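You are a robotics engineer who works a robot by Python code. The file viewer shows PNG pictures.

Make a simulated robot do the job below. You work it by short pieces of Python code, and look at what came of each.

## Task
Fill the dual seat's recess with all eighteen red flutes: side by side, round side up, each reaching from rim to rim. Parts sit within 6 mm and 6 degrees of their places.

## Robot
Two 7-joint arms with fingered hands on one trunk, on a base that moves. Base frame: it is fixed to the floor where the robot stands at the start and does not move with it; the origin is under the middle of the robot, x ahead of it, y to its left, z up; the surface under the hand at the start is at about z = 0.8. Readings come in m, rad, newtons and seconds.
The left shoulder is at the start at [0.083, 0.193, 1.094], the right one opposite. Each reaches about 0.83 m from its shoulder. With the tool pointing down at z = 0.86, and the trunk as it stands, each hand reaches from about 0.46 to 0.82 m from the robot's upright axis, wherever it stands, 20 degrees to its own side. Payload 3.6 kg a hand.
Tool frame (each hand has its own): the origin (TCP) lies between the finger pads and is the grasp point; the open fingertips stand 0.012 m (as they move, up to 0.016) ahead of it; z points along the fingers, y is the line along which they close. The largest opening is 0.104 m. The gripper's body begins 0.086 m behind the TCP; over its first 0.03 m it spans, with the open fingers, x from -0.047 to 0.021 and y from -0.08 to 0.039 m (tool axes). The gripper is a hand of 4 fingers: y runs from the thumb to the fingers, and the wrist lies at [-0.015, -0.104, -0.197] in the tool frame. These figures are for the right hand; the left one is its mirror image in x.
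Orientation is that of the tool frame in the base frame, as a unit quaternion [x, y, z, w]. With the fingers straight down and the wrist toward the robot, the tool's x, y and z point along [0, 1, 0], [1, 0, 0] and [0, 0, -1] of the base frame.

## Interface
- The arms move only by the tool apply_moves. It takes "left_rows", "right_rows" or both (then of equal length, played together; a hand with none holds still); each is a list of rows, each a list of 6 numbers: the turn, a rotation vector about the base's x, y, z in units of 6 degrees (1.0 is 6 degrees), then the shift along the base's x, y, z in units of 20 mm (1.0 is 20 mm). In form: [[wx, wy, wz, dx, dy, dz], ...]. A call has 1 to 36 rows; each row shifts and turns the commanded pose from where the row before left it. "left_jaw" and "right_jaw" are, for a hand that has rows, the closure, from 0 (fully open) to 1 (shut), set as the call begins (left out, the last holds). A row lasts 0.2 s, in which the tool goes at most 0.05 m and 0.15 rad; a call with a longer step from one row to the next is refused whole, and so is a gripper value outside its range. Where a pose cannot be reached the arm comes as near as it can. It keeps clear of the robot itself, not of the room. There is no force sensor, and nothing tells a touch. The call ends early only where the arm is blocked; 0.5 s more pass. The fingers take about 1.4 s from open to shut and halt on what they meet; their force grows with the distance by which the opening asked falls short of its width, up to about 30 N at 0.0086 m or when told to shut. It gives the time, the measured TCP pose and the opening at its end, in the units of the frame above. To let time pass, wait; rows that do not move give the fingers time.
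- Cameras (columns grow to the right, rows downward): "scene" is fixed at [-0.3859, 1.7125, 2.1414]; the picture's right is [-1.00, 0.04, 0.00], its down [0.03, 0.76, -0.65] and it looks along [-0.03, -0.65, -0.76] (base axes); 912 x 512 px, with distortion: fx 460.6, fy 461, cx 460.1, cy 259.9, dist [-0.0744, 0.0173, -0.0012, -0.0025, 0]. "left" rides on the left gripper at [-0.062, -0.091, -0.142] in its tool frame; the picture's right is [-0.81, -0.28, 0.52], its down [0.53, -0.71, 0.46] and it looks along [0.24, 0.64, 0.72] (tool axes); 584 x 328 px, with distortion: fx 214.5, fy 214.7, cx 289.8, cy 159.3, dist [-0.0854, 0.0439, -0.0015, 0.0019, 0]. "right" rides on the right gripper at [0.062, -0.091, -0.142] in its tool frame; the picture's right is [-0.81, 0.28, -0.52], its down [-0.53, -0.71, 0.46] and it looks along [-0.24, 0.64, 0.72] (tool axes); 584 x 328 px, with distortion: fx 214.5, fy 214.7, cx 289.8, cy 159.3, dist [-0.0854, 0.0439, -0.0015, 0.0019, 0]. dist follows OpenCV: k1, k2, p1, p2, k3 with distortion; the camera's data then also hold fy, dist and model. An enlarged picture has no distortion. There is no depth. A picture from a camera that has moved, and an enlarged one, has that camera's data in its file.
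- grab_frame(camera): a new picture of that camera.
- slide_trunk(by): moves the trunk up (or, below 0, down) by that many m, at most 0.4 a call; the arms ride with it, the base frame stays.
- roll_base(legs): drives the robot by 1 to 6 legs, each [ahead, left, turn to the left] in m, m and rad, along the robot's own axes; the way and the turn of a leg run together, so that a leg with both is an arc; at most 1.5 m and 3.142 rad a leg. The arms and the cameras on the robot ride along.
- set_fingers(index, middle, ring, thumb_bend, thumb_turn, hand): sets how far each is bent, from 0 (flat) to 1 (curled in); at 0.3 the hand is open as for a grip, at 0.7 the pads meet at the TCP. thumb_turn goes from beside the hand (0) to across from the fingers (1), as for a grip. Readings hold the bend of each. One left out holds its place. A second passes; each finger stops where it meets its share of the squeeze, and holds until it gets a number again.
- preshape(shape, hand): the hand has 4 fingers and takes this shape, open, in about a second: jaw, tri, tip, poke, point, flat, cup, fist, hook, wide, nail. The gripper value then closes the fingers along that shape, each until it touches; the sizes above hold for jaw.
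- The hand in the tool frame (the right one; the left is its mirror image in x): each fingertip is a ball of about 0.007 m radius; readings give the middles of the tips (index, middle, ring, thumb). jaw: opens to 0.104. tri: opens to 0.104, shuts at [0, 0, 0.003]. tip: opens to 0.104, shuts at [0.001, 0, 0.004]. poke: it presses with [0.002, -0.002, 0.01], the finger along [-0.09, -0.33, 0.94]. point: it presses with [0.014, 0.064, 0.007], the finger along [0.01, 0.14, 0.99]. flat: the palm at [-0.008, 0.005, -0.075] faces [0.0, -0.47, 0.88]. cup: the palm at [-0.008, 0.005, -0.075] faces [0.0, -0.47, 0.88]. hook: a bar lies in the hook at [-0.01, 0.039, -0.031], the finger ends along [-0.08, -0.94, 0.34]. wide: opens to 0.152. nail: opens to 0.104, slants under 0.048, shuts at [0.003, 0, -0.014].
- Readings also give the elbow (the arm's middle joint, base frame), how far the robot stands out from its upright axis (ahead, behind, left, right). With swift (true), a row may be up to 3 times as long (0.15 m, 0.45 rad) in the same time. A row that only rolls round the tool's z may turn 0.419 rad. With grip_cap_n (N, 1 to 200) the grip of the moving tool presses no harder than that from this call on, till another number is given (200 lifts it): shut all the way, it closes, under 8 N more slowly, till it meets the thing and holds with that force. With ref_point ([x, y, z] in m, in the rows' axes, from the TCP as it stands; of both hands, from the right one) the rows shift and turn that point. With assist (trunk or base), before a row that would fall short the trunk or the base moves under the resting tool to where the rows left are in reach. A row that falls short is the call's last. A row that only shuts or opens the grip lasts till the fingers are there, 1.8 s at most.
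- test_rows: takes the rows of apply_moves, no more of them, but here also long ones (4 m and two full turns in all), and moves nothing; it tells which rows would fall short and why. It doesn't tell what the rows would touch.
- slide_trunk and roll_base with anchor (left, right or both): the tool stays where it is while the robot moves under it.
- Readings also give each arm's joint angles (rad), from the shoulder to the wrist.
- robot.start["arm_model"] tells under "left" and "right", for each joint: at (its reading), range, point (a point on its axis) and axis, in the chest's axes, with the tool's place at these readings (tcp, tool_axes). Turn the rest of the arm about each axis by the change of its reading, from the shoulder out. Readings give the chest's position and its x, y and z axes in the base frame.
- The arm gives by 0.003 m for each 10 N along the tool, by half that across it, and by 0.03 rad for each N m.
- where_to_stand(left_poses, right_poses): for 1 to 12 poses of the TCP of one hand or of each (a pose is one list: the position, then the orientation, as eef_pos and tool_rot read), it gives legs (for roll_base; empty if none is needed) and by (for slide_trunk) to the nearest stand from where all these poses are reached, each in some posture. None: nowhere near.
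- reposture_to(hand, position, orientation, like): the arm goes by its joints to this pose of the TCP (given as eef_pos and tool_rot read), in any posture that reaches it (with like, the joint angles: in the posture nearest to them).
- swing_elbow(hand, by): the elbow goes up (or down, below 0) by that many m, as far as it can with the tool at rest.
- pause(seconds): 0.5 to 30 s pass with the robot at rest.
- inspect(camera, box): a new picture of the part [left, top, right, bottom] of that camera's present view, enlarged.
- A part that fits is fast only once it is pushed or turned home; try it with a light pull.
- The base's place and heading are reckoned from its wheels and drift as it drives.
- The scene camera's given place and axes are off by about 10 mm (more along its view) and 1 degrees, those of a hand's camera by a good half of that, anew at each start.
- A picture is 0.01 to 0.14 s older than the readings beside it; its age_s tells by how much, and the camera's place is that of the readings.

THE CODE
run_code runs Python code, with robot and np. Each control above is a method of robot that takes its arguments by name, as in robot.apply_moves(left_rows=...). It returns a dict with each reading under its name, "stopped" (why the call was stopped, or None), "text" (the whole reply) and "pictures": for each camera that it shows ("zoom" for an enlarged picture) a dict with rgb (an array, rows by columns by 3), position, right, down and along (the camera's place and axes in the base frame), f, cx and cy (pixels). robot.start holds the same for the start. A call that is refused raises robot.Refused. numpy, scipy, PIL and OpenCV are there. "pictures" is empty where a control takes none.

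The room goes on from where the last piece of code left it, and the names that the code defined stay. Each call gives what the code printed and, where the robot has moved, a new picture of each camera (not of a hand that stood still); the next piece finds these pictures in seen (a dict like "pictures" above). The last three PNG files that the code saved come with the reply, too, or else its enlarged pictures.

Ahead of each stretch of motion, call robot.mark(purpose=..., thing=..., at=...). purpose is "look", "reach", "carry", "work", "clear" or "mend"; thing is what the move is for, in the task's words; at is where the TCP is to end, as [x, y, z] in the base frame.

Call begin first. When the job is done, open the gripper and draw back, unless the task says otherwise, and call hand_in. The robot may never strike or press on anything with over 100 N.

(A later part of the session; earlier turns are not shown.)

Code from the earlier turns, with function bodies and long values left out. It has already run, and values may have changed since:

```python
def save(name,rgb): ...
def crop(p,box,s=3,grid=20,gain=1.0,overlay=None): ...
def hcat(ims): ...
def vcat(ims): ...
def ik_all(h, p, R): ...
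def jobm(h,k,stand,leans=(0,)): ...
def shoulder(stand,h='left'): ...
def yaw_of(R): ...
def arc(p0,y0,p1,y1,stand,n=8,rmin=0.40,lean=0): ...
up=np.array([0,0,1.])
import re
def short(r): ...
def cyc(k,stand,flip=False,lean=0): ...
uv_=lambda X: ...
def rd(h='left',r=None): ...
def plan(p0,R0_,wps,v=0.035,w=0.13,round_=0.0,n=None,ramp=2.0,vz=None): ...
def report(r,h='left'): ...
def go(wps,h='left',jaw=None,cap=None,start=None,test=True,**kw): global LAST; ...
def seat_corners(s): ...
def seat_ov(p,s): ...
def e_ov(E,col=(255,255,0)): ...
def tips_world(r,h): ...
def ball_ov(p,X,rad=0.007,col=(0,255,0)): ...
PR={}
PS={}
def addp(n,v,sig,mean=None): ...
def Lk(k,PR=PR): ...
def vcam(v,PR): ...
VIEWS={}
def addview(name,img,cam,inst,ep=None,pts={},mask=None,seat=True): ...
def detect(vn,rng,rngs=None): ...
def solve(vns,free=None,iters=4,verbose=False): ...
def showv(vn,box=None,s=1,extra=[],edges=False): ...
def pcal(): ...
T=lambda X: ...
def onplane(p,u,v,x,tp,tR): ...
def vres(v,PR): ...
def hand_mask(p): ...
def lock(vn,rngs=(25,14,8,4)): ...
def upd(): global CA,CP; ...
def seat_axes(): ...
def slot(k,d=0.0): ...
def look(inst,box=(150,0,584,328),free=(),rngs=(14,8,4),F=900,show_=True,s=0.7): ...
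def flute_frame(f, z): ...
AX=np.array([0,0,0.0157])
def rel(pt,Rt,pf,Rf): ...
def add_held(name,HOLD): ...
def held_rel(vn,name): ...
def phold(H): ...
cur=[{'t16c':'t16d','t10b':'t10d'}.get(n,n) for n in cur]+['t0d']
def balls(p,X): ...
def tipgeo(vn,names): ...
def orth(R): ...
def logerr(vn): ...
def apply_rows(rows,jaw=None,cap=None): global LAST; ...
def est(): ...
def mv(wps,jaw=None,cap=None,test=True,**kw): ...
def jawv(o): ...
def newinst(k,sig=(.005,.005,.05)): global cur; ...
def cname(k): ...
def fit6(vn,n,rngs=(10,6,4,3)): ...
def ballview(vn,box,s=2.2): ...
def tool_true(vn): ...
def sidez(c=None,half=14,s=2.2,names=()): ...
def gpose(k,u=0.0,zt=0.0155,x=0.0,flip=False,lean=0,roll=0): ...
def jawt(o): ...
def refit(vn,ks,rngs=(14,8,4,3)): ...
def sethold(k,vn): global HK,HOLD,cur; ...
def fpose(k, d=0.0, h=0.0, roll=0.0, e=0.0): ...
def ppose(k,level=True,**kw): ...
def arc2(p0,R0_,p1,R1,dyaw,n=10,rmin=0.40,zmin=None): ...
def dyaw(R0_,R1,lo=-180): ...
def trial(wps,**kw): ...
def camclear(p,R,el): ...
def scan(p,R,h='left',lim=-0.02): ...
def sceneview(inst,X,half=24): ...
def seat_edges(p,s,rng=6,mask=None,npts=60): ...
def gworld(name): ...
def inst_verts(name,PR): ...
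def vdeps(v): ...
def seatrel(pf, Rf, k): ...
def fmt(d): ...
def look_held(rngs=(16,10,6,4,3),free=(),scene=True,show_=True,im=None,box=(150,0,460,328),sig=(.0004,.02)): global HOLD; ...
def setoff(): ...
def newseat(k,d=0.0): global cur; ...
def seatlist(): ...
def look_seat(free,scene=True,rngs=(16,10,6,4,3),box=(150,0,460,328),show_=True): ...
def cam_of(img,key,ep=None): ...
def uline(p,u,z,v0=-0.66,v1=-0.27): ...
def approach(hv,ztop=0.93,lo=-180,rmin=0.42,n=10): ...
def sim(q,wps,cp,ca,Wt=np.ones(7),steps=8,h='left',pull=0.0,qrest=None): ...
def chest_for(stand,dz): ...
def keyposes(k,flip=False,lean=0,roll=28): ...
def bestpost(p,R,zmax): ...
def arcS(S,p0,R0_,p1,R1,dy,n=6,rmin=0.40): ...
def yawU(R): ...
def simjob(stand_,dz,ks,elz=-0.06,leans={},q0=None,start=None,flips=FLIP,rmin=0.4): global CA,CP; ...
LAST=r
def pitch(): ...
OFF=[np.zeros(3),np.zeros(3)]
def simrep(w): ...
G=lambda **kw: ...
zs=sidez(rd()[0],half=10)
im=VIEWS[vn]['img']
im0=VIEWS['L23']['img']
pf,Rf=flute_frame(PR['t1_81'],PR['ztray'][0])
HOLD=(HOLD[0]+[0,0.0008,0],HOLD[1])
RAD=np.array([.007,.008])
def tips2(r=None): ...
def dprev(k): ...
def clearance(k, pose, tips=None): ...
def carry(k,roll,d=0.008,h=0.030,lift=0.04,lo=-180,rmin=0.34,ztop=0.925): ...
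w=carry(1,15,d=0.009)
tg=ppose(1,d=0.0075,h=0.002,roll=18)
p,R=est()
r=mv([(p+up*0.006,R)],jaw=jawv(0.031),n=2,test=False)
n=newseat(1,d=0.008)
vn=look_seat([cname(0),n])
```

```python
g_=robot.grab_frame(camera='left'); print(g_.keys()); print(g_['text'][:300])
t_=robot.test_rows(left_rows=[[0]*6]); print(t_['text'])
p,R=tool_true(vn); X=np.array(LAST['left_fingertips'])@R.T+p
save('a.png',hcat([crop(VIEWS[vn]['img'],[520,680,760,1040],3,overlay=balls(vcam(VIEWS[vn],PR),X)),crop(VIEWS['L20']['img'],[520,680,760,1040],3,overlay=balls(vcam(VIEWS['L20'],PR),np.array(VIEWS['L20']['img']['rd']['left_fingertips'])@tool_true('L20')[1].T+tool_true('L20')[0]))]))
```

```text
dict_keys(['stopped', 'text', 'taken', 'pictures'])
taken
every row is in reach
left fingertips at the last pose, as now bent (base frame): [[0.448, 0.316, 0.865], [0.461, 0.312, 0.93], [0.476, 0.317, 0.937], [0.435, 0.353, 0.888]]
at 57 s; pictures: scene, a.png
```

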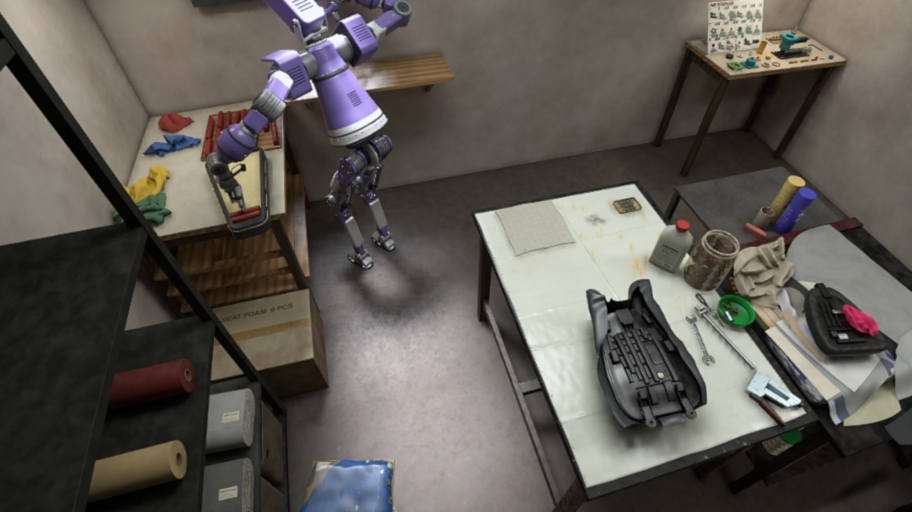

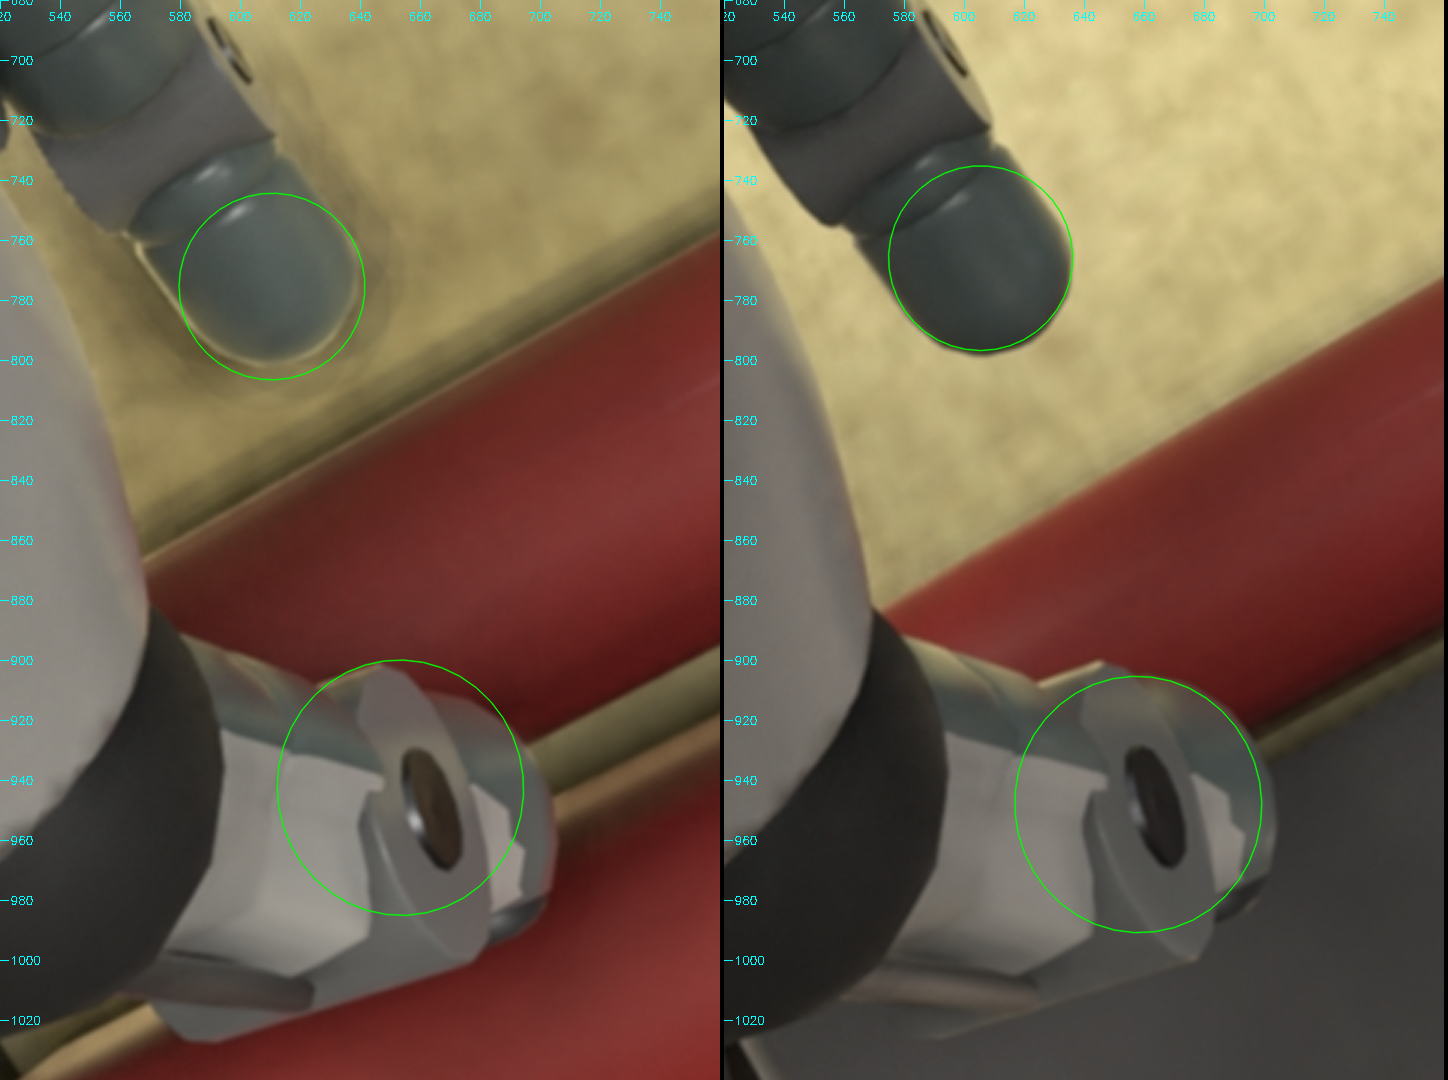

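```python
def snug_path(k,tips,dfin=-0.0007,zmin=0.014,gap=0.002):
    p,R=est(); a,b=seat_axes(); X=tips@R.T+p-slot(k); lo=int(X[:,2].argmin()); hi=1-lo
    dt=dfin+PR['shape'][0]/2+RAD[lo]; shift=(-X[lo]@a)-dt
    dhi=-X[hi]@a-shift; R_=PR['shape'][0]/2+RAD[hi]+gap
    lat=min(abs(dhi-(dfin-pitch())),abs(dhi-(dprev(k-1)-pitch())))
    zhi=PR['shape'][1]+np.sqrt(max(0,R_**2-lat**2)); dz=max(zmin-X[lo][2],zhi-X[hi][2])
    e=-X[lo]@b
    w=[(p+up*dz+a*min(0.003,shift/2)+b*e*0.5,R),(p+up*dz+a*shift+b*e*0.5,R)]
    print('snug shift %.1f dz %.1f'%(shift*1e3,dz*1e3),clearance(k,w[-1],tips).tolist())
    return w
setoff(); TP=np.array([[-0.001,0.0215,0.004],[0,-0.0238,0.003]])
robot.mark(purpose='work',thing='second red flute',at=[float(x) for x in snug_path(1,TP)[-1][0]])
r=mv(snug_path(1,TP),v=0.005,ramp=1)
robot.mark(purpose='clear',thing='second red flute',at=[float(x) for x in est()[0]+up*0.04])
p,R=est(); a,b=seat_axes(); r=mv([(p-a*0.003+up*0.012,R),(p-a*0.008+up*0.042,R)],v=[0.01,0.02],ramp=1); print(r['left_fingertips'])
PR[cname(1)][:2]=slot(1)[:2]; PS[cname(1)][0][:2]=slot(1)[:2]
vn=look_seat([cname(0),cname(1)])
```

```text
snug shift 14.9 dz 1.4 [[18.7, 15.3, 8.3, 23.9], [-20.4, 38.2, 30.2, 2.0]]
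snug shift 14.9 dz 1.4 [[18.7, 15.3, 8.3, 23.9], [-20.4, 38.2, 30.2, 2.0]]
t 58.5 stopped None left [0.4369 0.3449 0.8804] yaw -67.36 z [-0.184  0.457 -0.87 ] open 0.0296 q [1.742, 2.485, -2.07, 1.473, 2.028, -0.967, -1.676] chest [0.1209, -0.2148, 1.2282]
  read-target mm [-1.7 -1.7  0.3] deg [ 0.34  0.15 -0.1 ] rows 5
t 59.7 stopped None left [0.4398 0.3372 0.9222] yaw -67.34 z [-0.184  0.46  -0.869] open 0.0296 q [1.632, 2.525, -1.96, 1.55, 2.072, -1.009, -1.646] chest [0.121, -0.2148, 1.2281]
  read-target mm [-1.7 -2.   0.1] deg [ 0.56  0.19 -0.11] rows 4
[[-0.0004, 0.0231, 0.0036], [0.0086, -0.004, -0.0471], [0.0248, -0.0074, -0.0561], [0.0002, -0.024, 0.0026]]
L30 n,med [(172, 0.2), (123, 0.2)]
  true-cmd mm [ 1.4 -0.6 -0.7] deg [ 0.2  -0.2   0.06]
0:(d1.2 e-0.5 y-1.2) 1:(d1.1 e0.1 y-1.5)
at 60 s; pictures: scene, left, a.png
```

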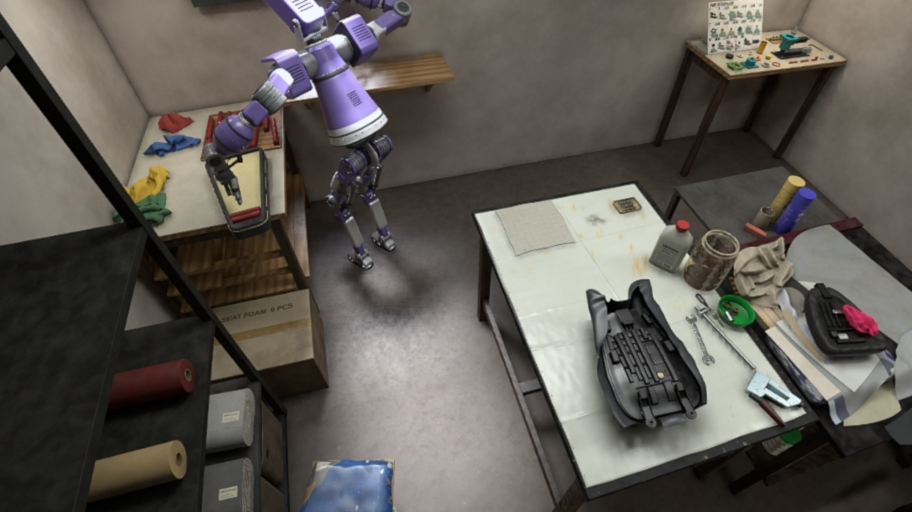

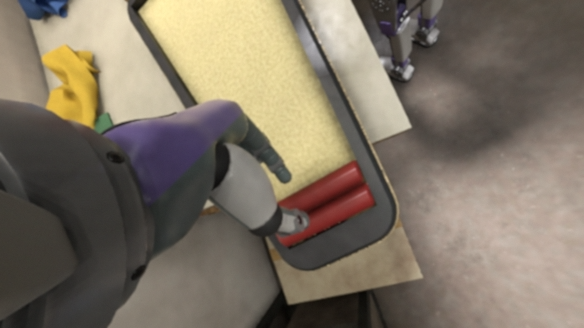

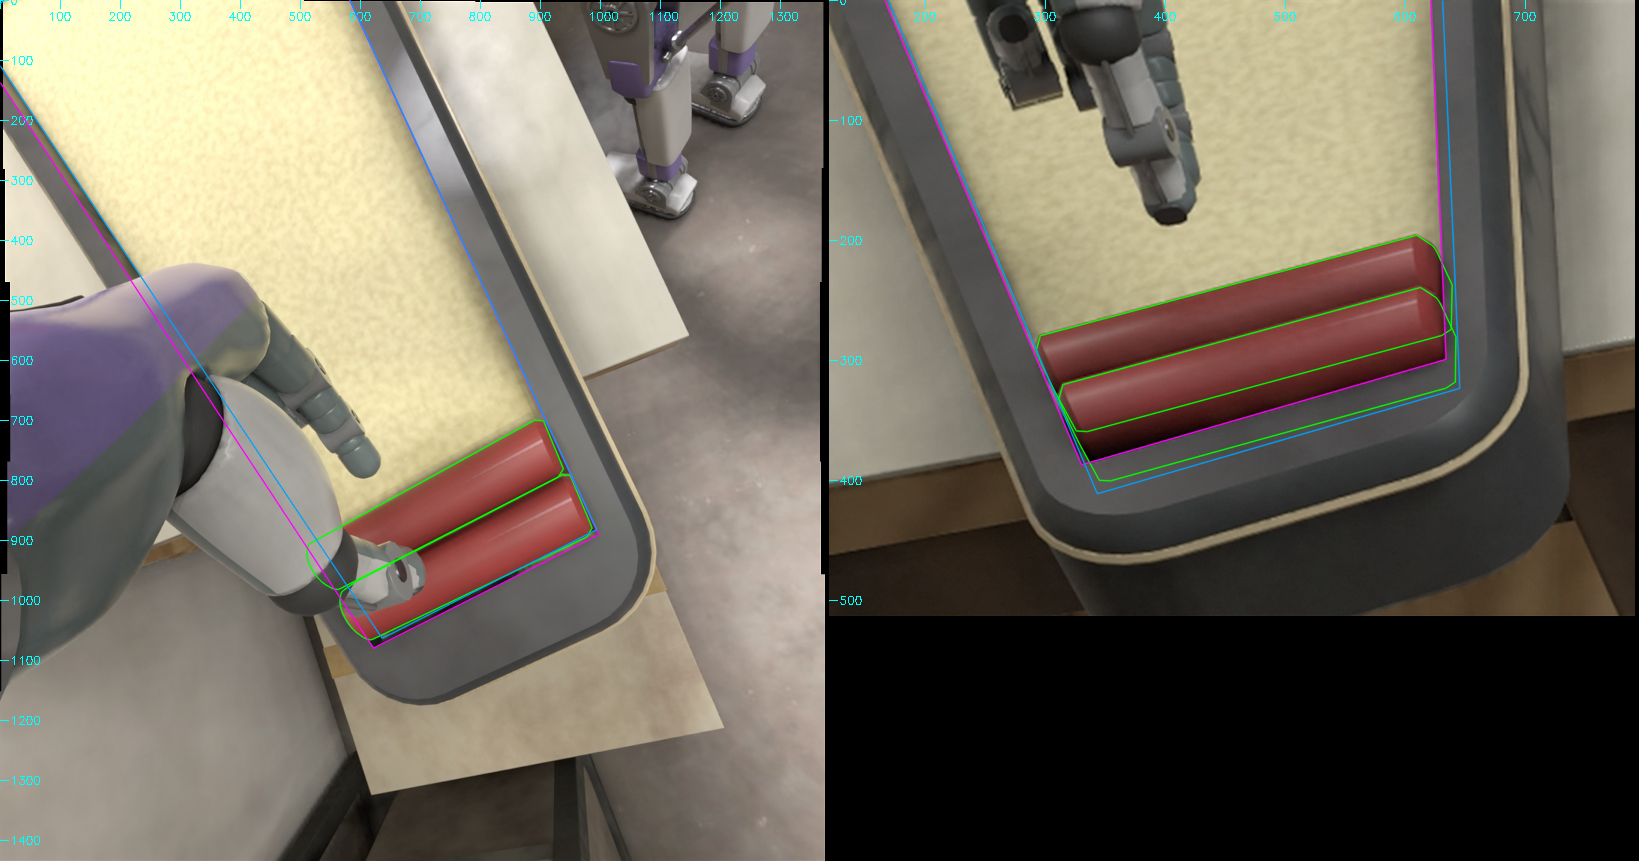

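```python
import inspect as _i
setoff()
k=2
hv=gpose(k,zt=0.042)
w=approach(hv,ztop=0.925,rmin=0.34)
simrep(w)
robot.mark(purpose='reach',thing='red flute 3 of 18',at=gpose(k)[0].round(3).tolist())
mv(w,v=[0.045]*10+[0.025],round_=0.7)
vn=look(cur,box=(150,0,460,328)); logerr(vn); setoff()
tipgeo(vn,[cname(a) for a in (7,2,9)])
```

```text
sim: err 0.000 minmargin 0.11 cam 0.083 elz 1.06 | end m 0.26 cam 0.092 [ 1.38  0.46 -1.21  1.46  0.41 -1.74  1.8 ]
t 64.9 stopped None left [ 0.6268 -0.455   0.8529] yaw 11.28 z [ 0.002 -0.001 -1.   ] open 0.0296 q [1.36, 0.452, -1.182, 1.478, 0.387, -1.758, 1.785] chest [0.1202, -0.2156, 1.2257]
  read-target mm [-1.5 -0.1  1.1] deg [-0.07 -0.09 -0.21] rows 24
L32 n 702 med 0.23 true-read mm [-0.7  1.2  0.2] deg [ 0.01 -0.16 -0.01] sd [0.2 0.1 0.1]
  true-cmd mm [-0.7  0.4  0.6] deg [ 0.11 -0.1  -0.04]
L32 t7 [(62.4, 26.6, np.float64(67.8)), (35.1, 77.2, np.float64(84.8)), (31.8, 86.1, np.float64(91.8)), (15.3, 27.4, np.float64(31.4))]
L32 t2 [(22.4, 26.6, np.float64(34.8)), (-4.8, 77.2, np.float64(77.3)), (-8.2, 86.1, np.float64(86.5)), (-24.7, 27.4, np.float64(36.9))]
L32 t9 [(-17.7, 26.6, np.float64(31.9)), (-45.0, 77.2, np.float64(89.3)), (-48.3, 86.1, np.float64(98.7)), (-64.8, 27.4, np.float64(70.4))]
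at 65 s; pictures: scene, left, a.png
```

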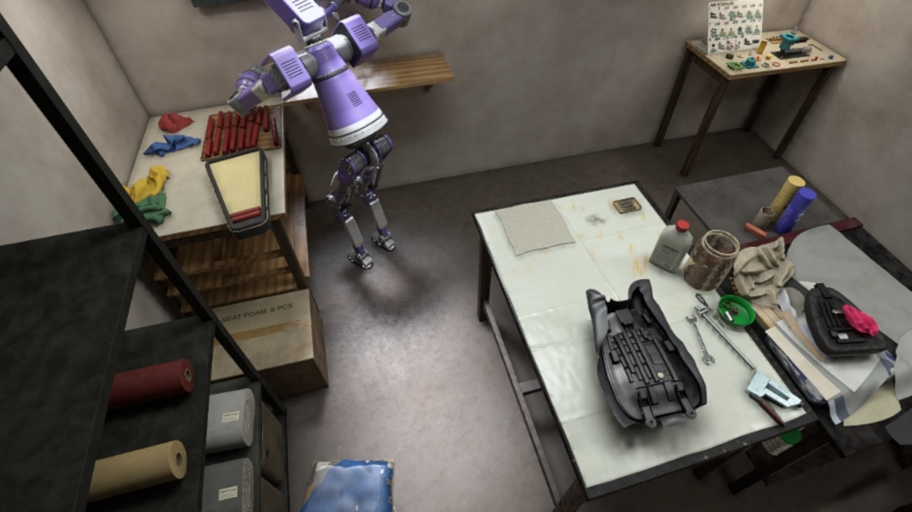

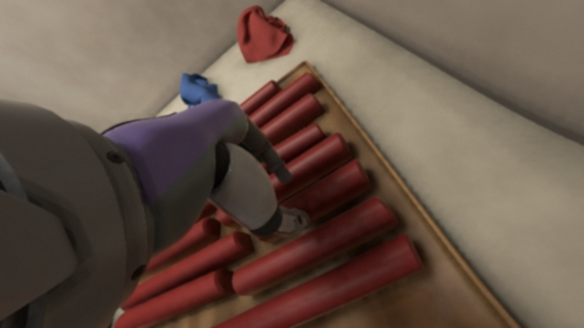

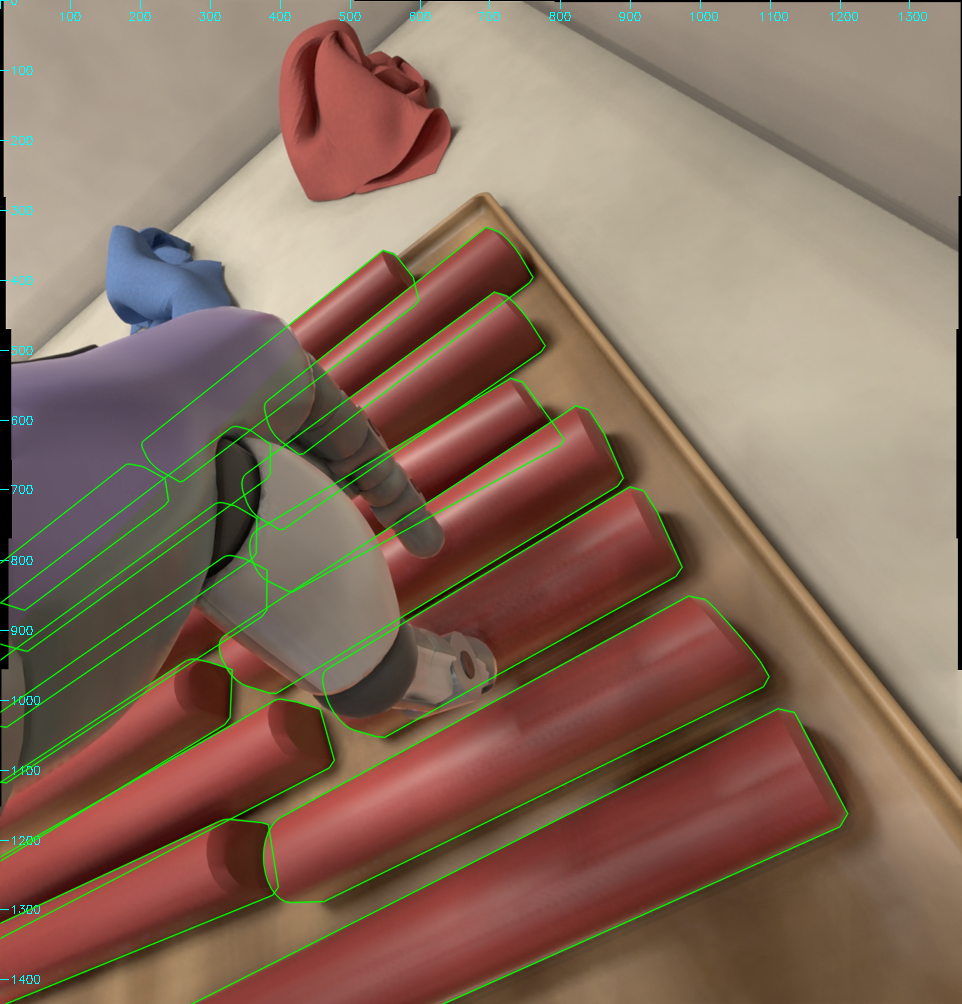

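```python
mv([gpose(k,zt=0.028)],v=0.012,ramp=1)
mv([gpose(k,zt=0.027)],jaw=jawv(0.041),n=2)
print(np.array(LAST['left_fingertips']).round(4))
vn=look(cur,box=(150,0,460,328),free=[newinst(7),newinst(9),newinst(2)]); logerr(vn); setoff()
tipgeo(vn,[cname(a) for a in (7,2,9)])
```

```text
t 65.8 stopped None left [ 0.628  -0.4547  0.8374] yaw 11.28 z [ 0.002 -0.004 -1.   ] open 0.0296 q [1.339, 0.443, -1.187, 1.442, 0.37, -1.717, 1.789] chest [0.1203, -0.2155, 1.2257]
  read-target mm [-0.3  0.2 -0.4] deg [-0.23 -0.1  -0.21] rows 3
t 71.3 stopped None left [ 0.6286 -0.4543  0.8366] yaw 11.28 z [ 0.002 -0.004 -1.   ] open 0.038 q [1.337, 0.443, -1.189, 1.44, 0.368, -1.716, 1.791] chest [0.1202, -0.2155, 1.2257]
  read-target mm [ 0.3  0.6 -0.2] deg [-0.23 -0.1  -0.21] rows 2
[[ 0.0003  0.0276  0.0044]
 [ 0.0096 -0.0032 -0.0472]
 [ 0.0248 -0.0074 -0.0561]
 [ 0.0001 -0.0282  0.0023]]
L33 n 539 med 0.39 true-read mm [-0.7  0.4  0.1] deg [ 0.24 -0.02  0.03] sd [0.2 0.1 0.1]
  true-cmd mm [-1.1  1.5  0.5] deg [ 0.12 -0.23 -0.21]
L33 t7_92 [(68.6, 9.3, np.float64(69.3)), (37.8, 60.8, np.float64(71.6)), (33.6, 69.7, np.float64(77.4)), (12.8, 11.3, np.float64(17.1))]
L33 t2_94 [(28.7, 9.3, np.float64(30.1)), (-2.2, 60.8, np.float64(60.9)), (-6.4, 69.7, np.float64(70.0)), (-27.1, 11.3, np.float64(29.4))]
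L33 t9_93 [(-11.5, 9.3, np.float64(14.8)), (-42.3, 60.8, np.float64(74.1)), (-46.5, 69.7, np.float64(83.8)), (-67.3, 11.3, np.float64(68.2))]
at 71 s; pictures: scene, left, a.png
```

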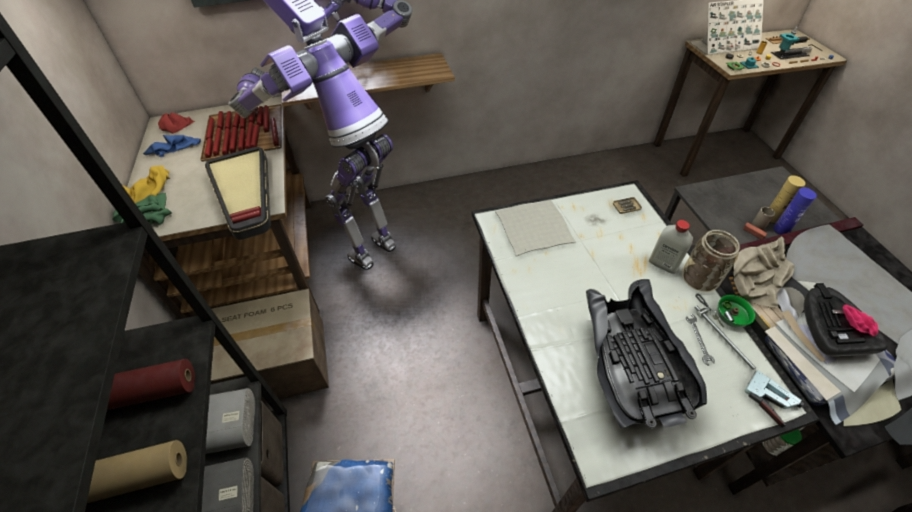

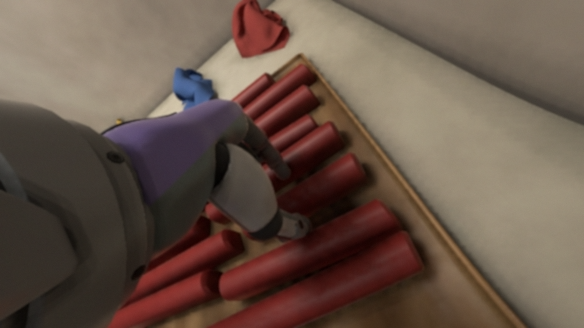

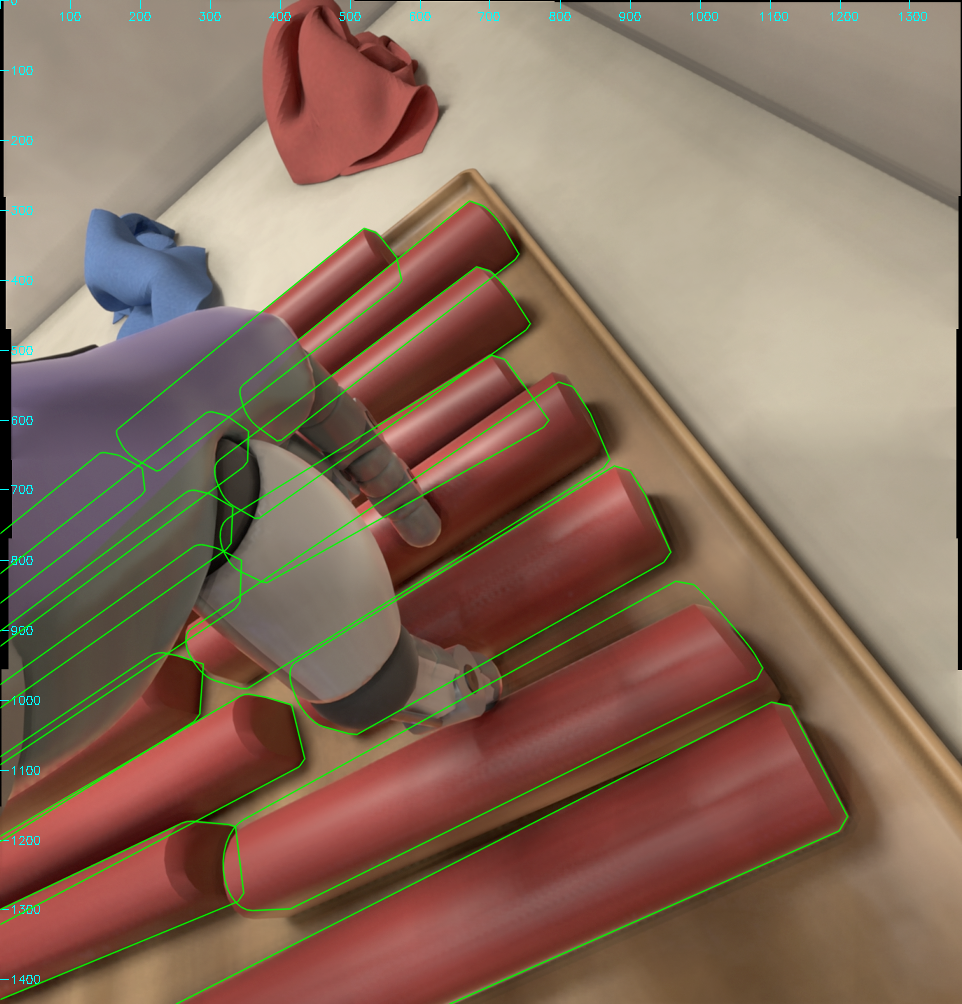

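```python
def shiftu(k,du,dyaw_=0.0):
    n=newinst(k); f=PR[n].copy(); f[:2]+=np.array([np.cos(f[2]),np.sin(f[2])])*du; f[2]+=np.radians(dyaw_); addp(n,f,(.005,.005,.05)); return n
def refit2(vn,fr,rngs=(22,14,8,4,3),s=0.7):
    v=VIEWS[vn]; v['inst']=list(cur)+[n for n in v['inst'] if n[0]=='h']
    keep=PS[v['dn']]; PS[v['dn']]=(np.zeros(6),np.array([.002]*3+[.005]*3))
    for rng in rngs: detect(vn,rng); solve([vn],free=[v['dn']]+fr,iters=2)
    PS[v['dn']]=keep
    print(vn,'n',len(vres(v,PR)),'med',np.median(np.abs(vres(v,PR))).round(2)); save('a.png',showv(vn,s=s))
def traylist(ks=None):
    out=[]
    for n in cur:
        if n[0]=='t':
            k=int(re.match(r't(\d+)',n).group(1))
            if ks is None or k in ks:
                f=PR[n]; u=np.ravel(uv_(np.r_[f[:2],0])); out.append('%d:(%.4f,%.4f,%.1f)'%(k,u[0],u[1],np.degrees(f[2])))
    print(' '.join(out))
fr=[shiftu(7,-0.004),shiftu(9,0.004),cname(2),newinst(4)]
refit2(vn,fr); logerr(vn); setoff(); tipgeo(vn,[cname(a) for a in (7,2,9)]); traylist()
```

```text
L33 n 687 med 0.21
  true-cmd mm [-1.1  1.8  0.2] deg [ 0.01 -0.36 -0.3 ]
L33 t7_96 [(74.0, 9.1, np.float64(74.6)), (42.7, 60.5, np.float64(74.1)), (38.0, 69.4, np.float64(79.1)), (18.2, 11.0, np.float64(21.3))]
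L33 t2_94 [(29.0, 9.1, np.float64(30.3)), (-2.0, 60.5, np.float64(60.6)), (-6.2, 69.4, np.float64(69.6)), (-26.9, 11.0, np.float64(29.0))]
L33 t9_97 [(-15.8, 9.1, np.float64(18.2)), (-46.5, 60.5, np.float64(76.4)), (-50.4, 69.4, np.float64(85.7)), (-71.6, 11.0, np.float64(72.4))]
2:(0.5213,-0.5736,11.4) 3:(0.7190,-0.3371,11.6) 4:(0.5983,-0.5539,6.9) 5:(0.6834,-0.5772,13.6) 6:(0.6418,-0.5609,11.6) 7:(0.4768,-0.5569,9.4) 8:(0.5622,-0.3611,11.6) 9:(0.5657,-0.5506,12.8) 10:(0.4967,-0.3693,8.0) 11:(0.7282,-0.5060,11.9) 12:(0.6022,-0.3744,11.5) 13:(0.6374,-0.3688,11.6) 14:(0.6822,-0.3812,11.6) 15:(0.5249,-0.3846,10.1) 16:(0.4015,-0.3879,16.2) 17:(0.4446,-0.5237,12.7)
at 71 s; pictures: a.png
```

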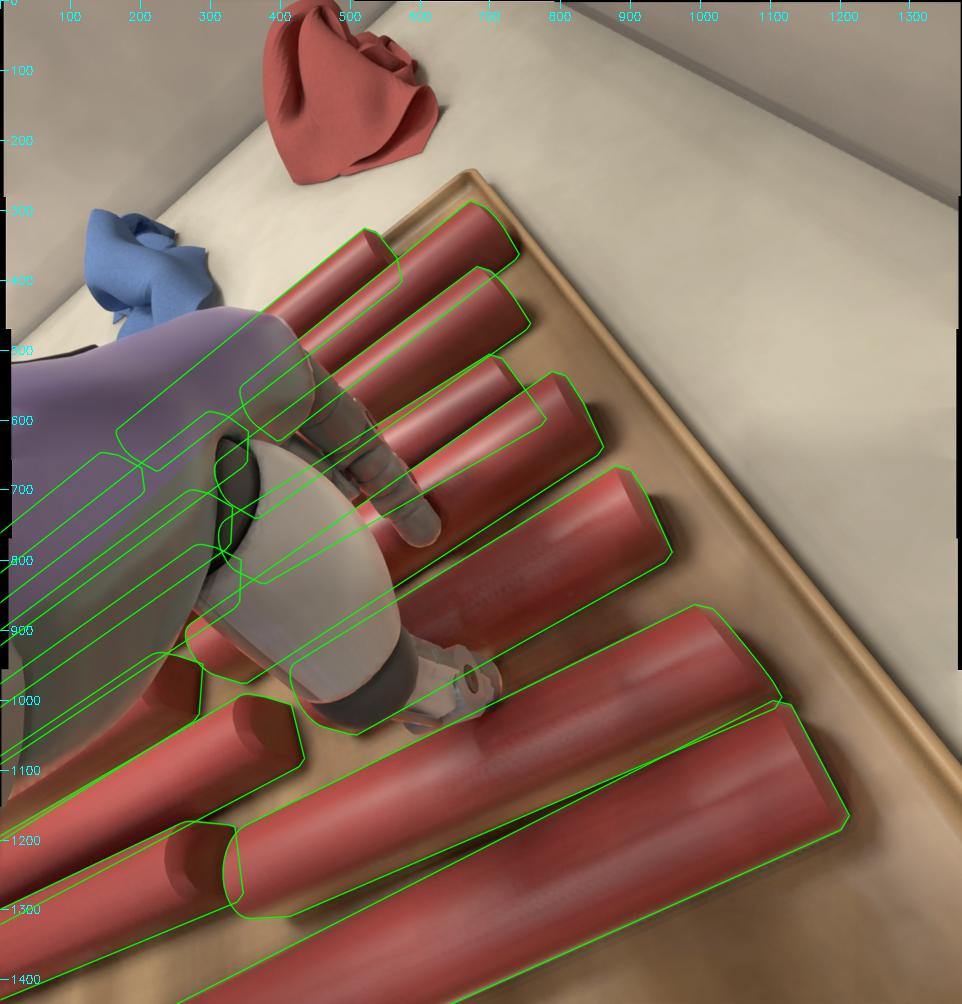

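```python
mv([gpose(k,zt=0.0155)],jaw=jawv(0.027),n=4,ramp=1.5)
print(np.array(LAST['left_fingertips'])[[0,3]].round(4))
apply_rows([[0]*6],jaw=1.0,cap=6)
print(np.array(LAST['left_fingertips'])[[0,3]].round(4))
vn=look(cur,box=(150,0,460,328),free=[newinst(7),newinst(9),newinst(2)]); logerr(vn); setoff()
tipgeo(vn,[cname(a) for a in (7,2,9)])
```

```text
t 72.3 stopped None left [ 0.6273 -0.4565  0.8235] yaw 11.93 z [-0.008 -0.001 -1.   ] open 0.0255 q [1.323, 0.426, -1.189, 1.401, 0.361, -1.693, 1.796] chest [0.1202, -0.2155, 1.2257]
  read-target mm [-0.7 -1.5 -1.8] deg [-0.05  0.48  0.48] rows 4
[[ 0.0006  0.0217  0.0042]
 [ 0.0002 -0.0216  0.0027]]
t 73.4 stopped None left [ 0.6273 -0.4565  0.8232] yaw 11.93 z [-0.007 -0.002 -1.   ] open 0.0178 q [1.323, 0.426, -1.189, 1.401, 0.36, -1.693, 1.796] chest [0.1201, -0.2155, 1.2257]
[[-0.0002  0.0175  0.004 ]
 [-0.0004 -0.0182  0.0031]]
L34 n 626 med 0.26 true-read mm [-0.3  1.6  0.8] deg [ 0.19 -0.2  -0.14] sd [0.2 0.1 0.1]
  true-cmd mm [-2.1  1.9 -1. ] deg [ 0.08 -0.16  0.04]
L34 t7_99 [(62.9, -3.1, np.float64(62.9)), (41.3, 53.0, np.float64(67.2)), (37.8, 60.9, np.float64(71.6)), (27.2, -2.1, np.float64(27.3))]
L34 t2_101 [(17.7, -3.1, np.float64(18.0)), (-3.5, 53.0, np.float64(53.1)), (-6.4, 60.9, np.float64(61.2)), (-18.0, -2.1, np.float64(18.1))]
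L34 t9_100 [(-27.1, -3.1, np.float64(27.2)), (-48.1, 53.0, np.float64(71.6)), (-50.6, 60.9, np.float64(79.2)), (-62.8, -2.1, np.float64(62.8))]
at 73 s; pictures: scene, left, a.png
```

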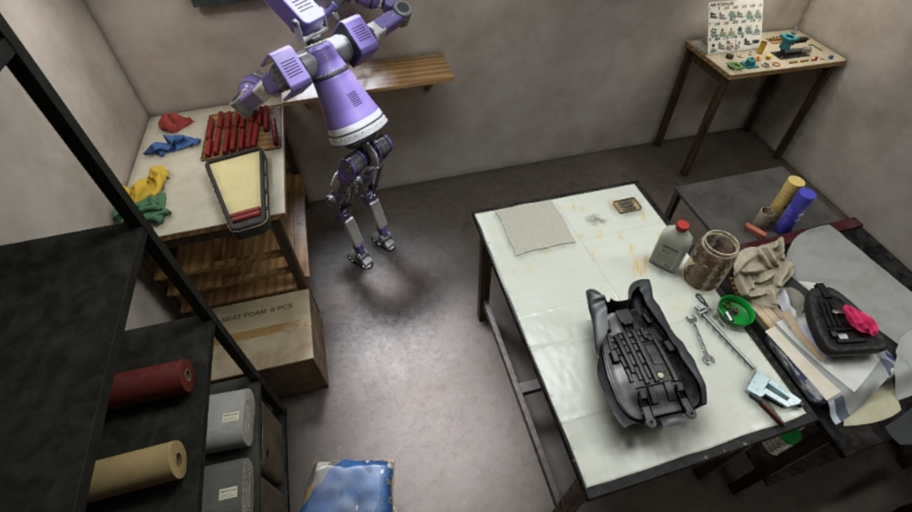

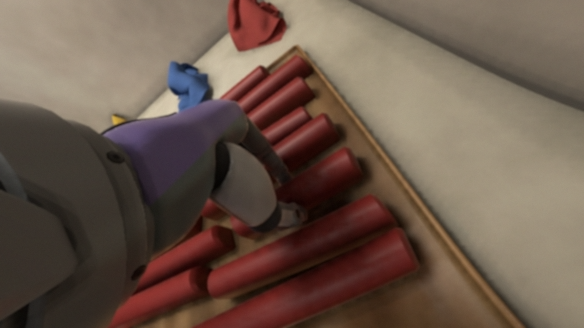

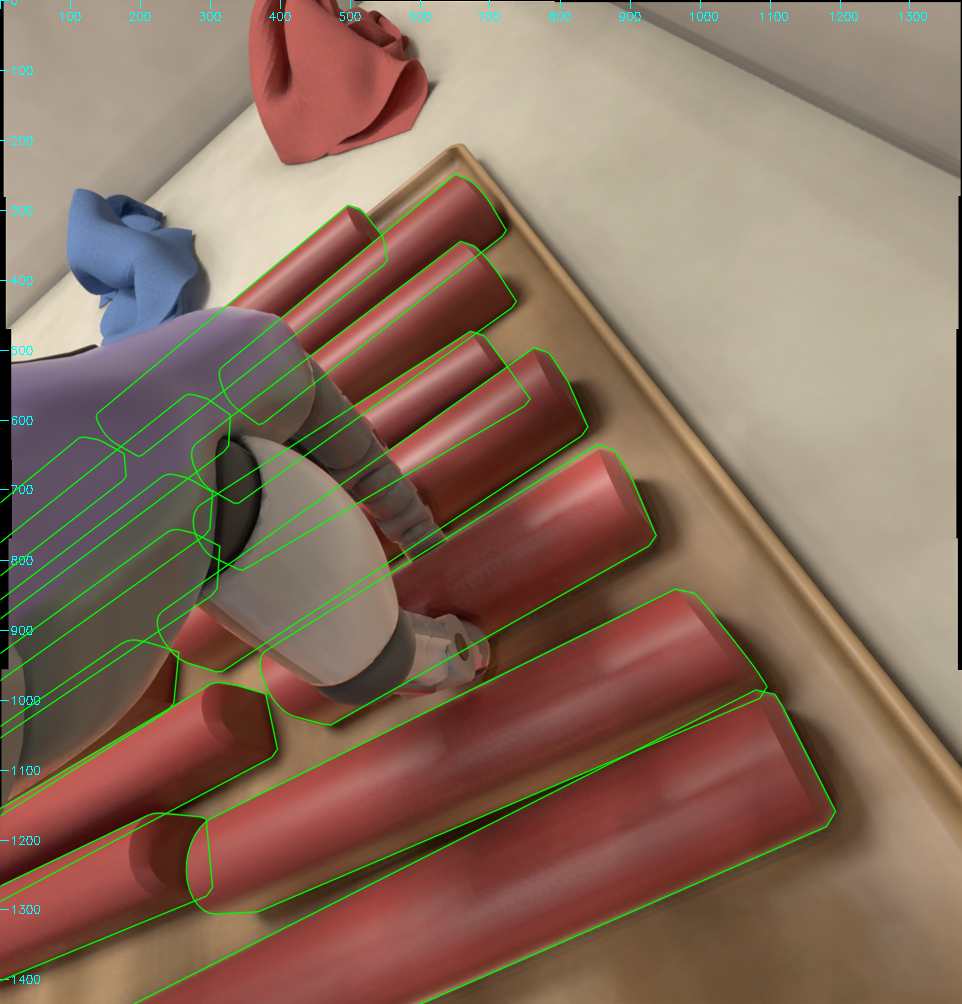

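```python
sethold(k,vn)
w=carry(k,28,d=0.009,h=0.022)
simrep(w)
robot.mark(purpose='carry',thing='red flute 3 of 18',at=ppose(k,d=0.007,h=0.002,roll=28)[0].round(3).tolist())
mv(w,v=[0.025]+[0.045]*10+[0.02],round_=0.7)
vn=look_held(); setoff()
print(clearance(k,ppose(k,d=0.0075,h=0.002,roll=28)))
```

```text
hold axis centre mm [-0.9 -0.2  1.5] across [-0.006  1.    -0.003] along [1.    0.006 0.002] up [ 0.002 -0.003 -1.   ]
sim: err 0.000 minmargin 0.05 cam 0.082 elz 1.08 | end m 0.09 cam 0.084 [ 1.63  2.48 -2.01  1.61  2.07 -0.91 -1.59]
t 79.1 stopped None left [0.4528 0.3047 0.8939] yaw -68.10 z [-0.176  0.443 -0.879] open 0.0177 q [1.621, 2.473, -2.021, 1.627, 2.072, -0.897, -1.578] chest [0.1199, -0.2142, 1.2286]
  read-target mm [-0.9 -1.7  0.1] deg [ 0.24  0.28 -0.16] rows 26
L35 n,med [(300, 0.33), (224, 0.21)] sd [0.3 0.3 0.1]
  true-cmd mm [-1.3  0.3 -1.2] deg [-0.5   0.04 -0.05]
hold axis centre mm [-1.1 -0.8  2.1] across [0.013 1.    0.017] along [ 1.    -0.013  0.007] up [ 0.007  0.017 -1.   ]
  in seat: d=9.7 h=21.5 e=-0.0 roll=28.9 pitch=-0.0 yaw=1.0
[[31.5 11.3  4.3 37.2]
 [ 1.1 29.1 21.1  8.6]]
at 79 s; pictures: scene, left, a.png
```

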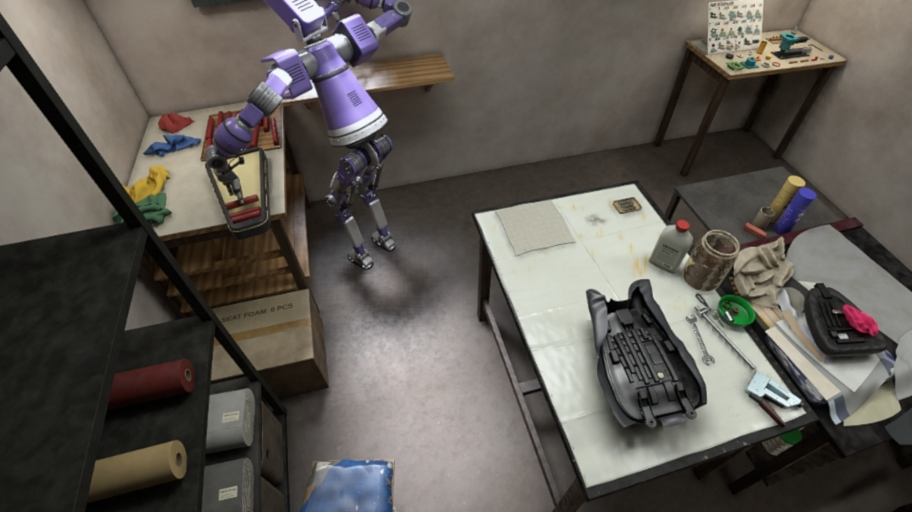

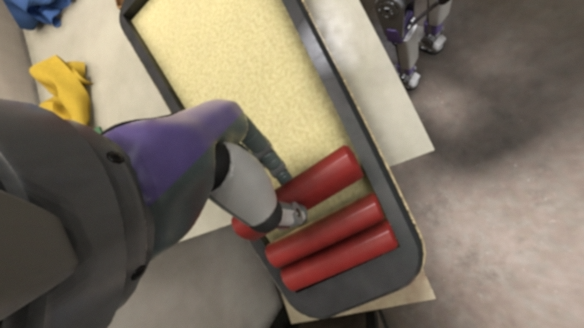

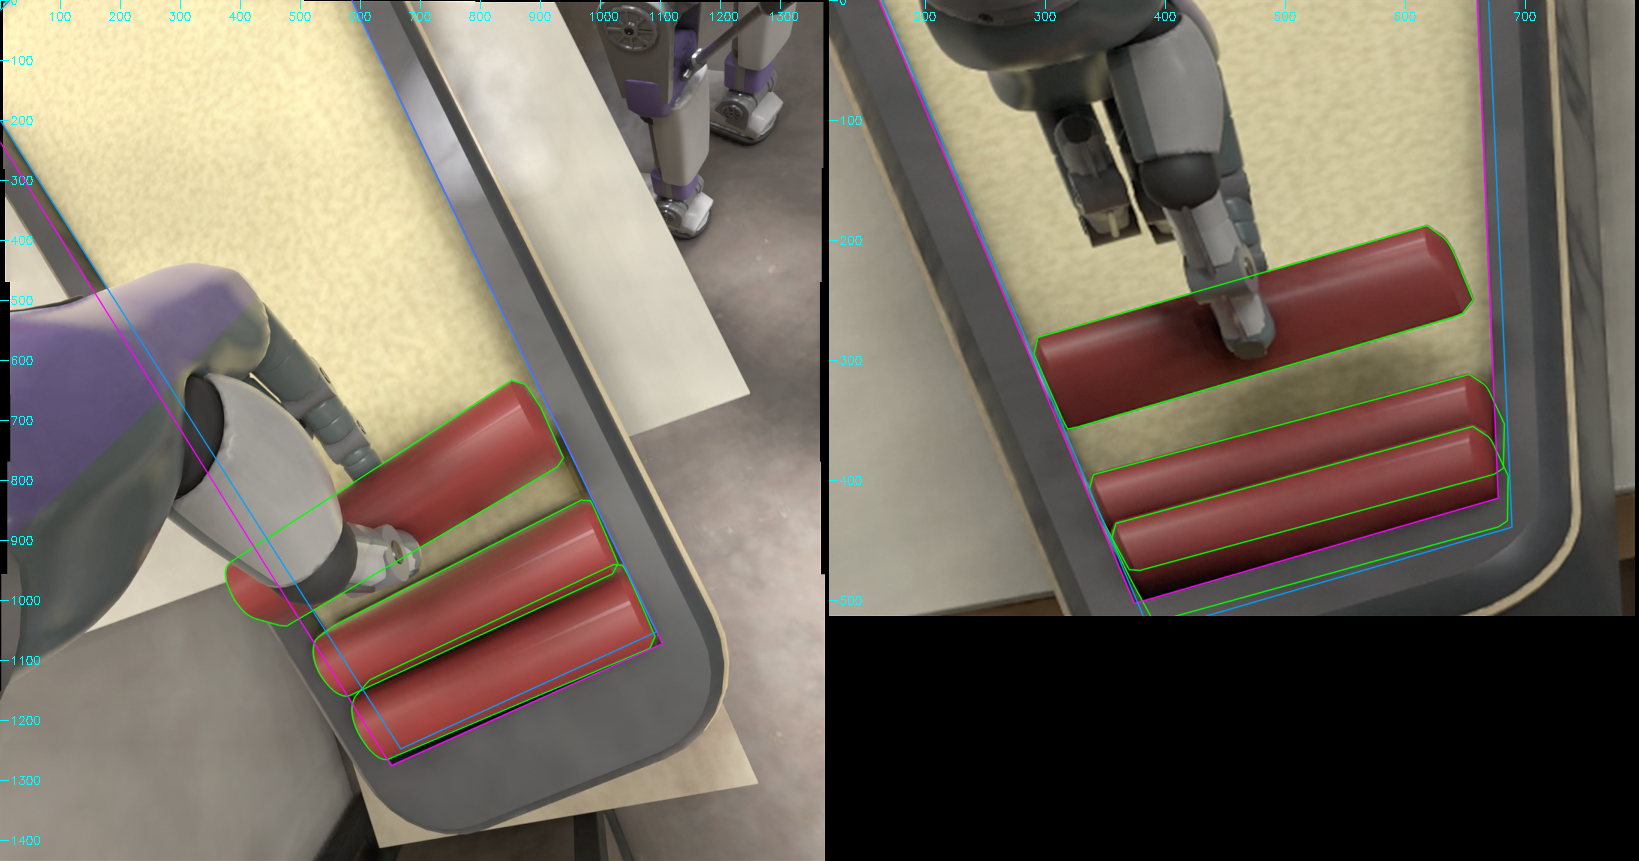

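```python
P=ppose(k,d=0.0065,h=0.0015,roll=28)
mv([P],v=0.012,ramp=1.5)
mv([(P[0]+up*0.005,P[1])],jaw=jawv(0.030),n=2,ramp=1)
print(tips2().round(4))
n=newseat(k,0.007)
vn=look_seat([n]); setoff()
print(clearance(k,est()))
```

```text
t 80.3 stopped None left [0.4531 0.3088 0.8745] yaw -68.46 z [-0.167  0.435 -0.885] open 0.0177 q [1.679, 2.454, -2.079, 1.585, 2.065, -0.88, -1.616] chest [0.1199, -0.2142, 1.2286]
  read-target mm [-0.1  0.7  0.9] deg [0.74 0.09 0.5 ] rows 4
t 81.1 stopped None left [0.4514 0.3087 0.8777] yaw -68.55 z [-0.165  0.435 -0.885] open 0.0232 q [1.67, 2.461, -2.065, 1.592, 2.066, -0.888, -1.614] chest [0.1199, -0.2142, 1.2286]
  read-target mm [-1.8  0.6 -0.9] deg [0.76 0.01 0.36] rows 2
[[-0.0001  0.0214  0.0047]
 [-0.0012 -0.0218  0.0034]]
L37 n,med [(287, 0.27), (180, 0.26)]
  true-cmd mm [-0.5 -0.1 -1.6] deg [-0.23 -0.15  0.21]
0:(d1.2 e-0.5 y-1.2) 1:(d1.1 e0.1 y-1.5) 2:(d8.2 e1.1 y-1.2)
[[34.6 13.4  6.4 40.1]
 [-3.3 34.3 26.3  7.8]]
at 81 s; pictures: scene, left, a.png
```

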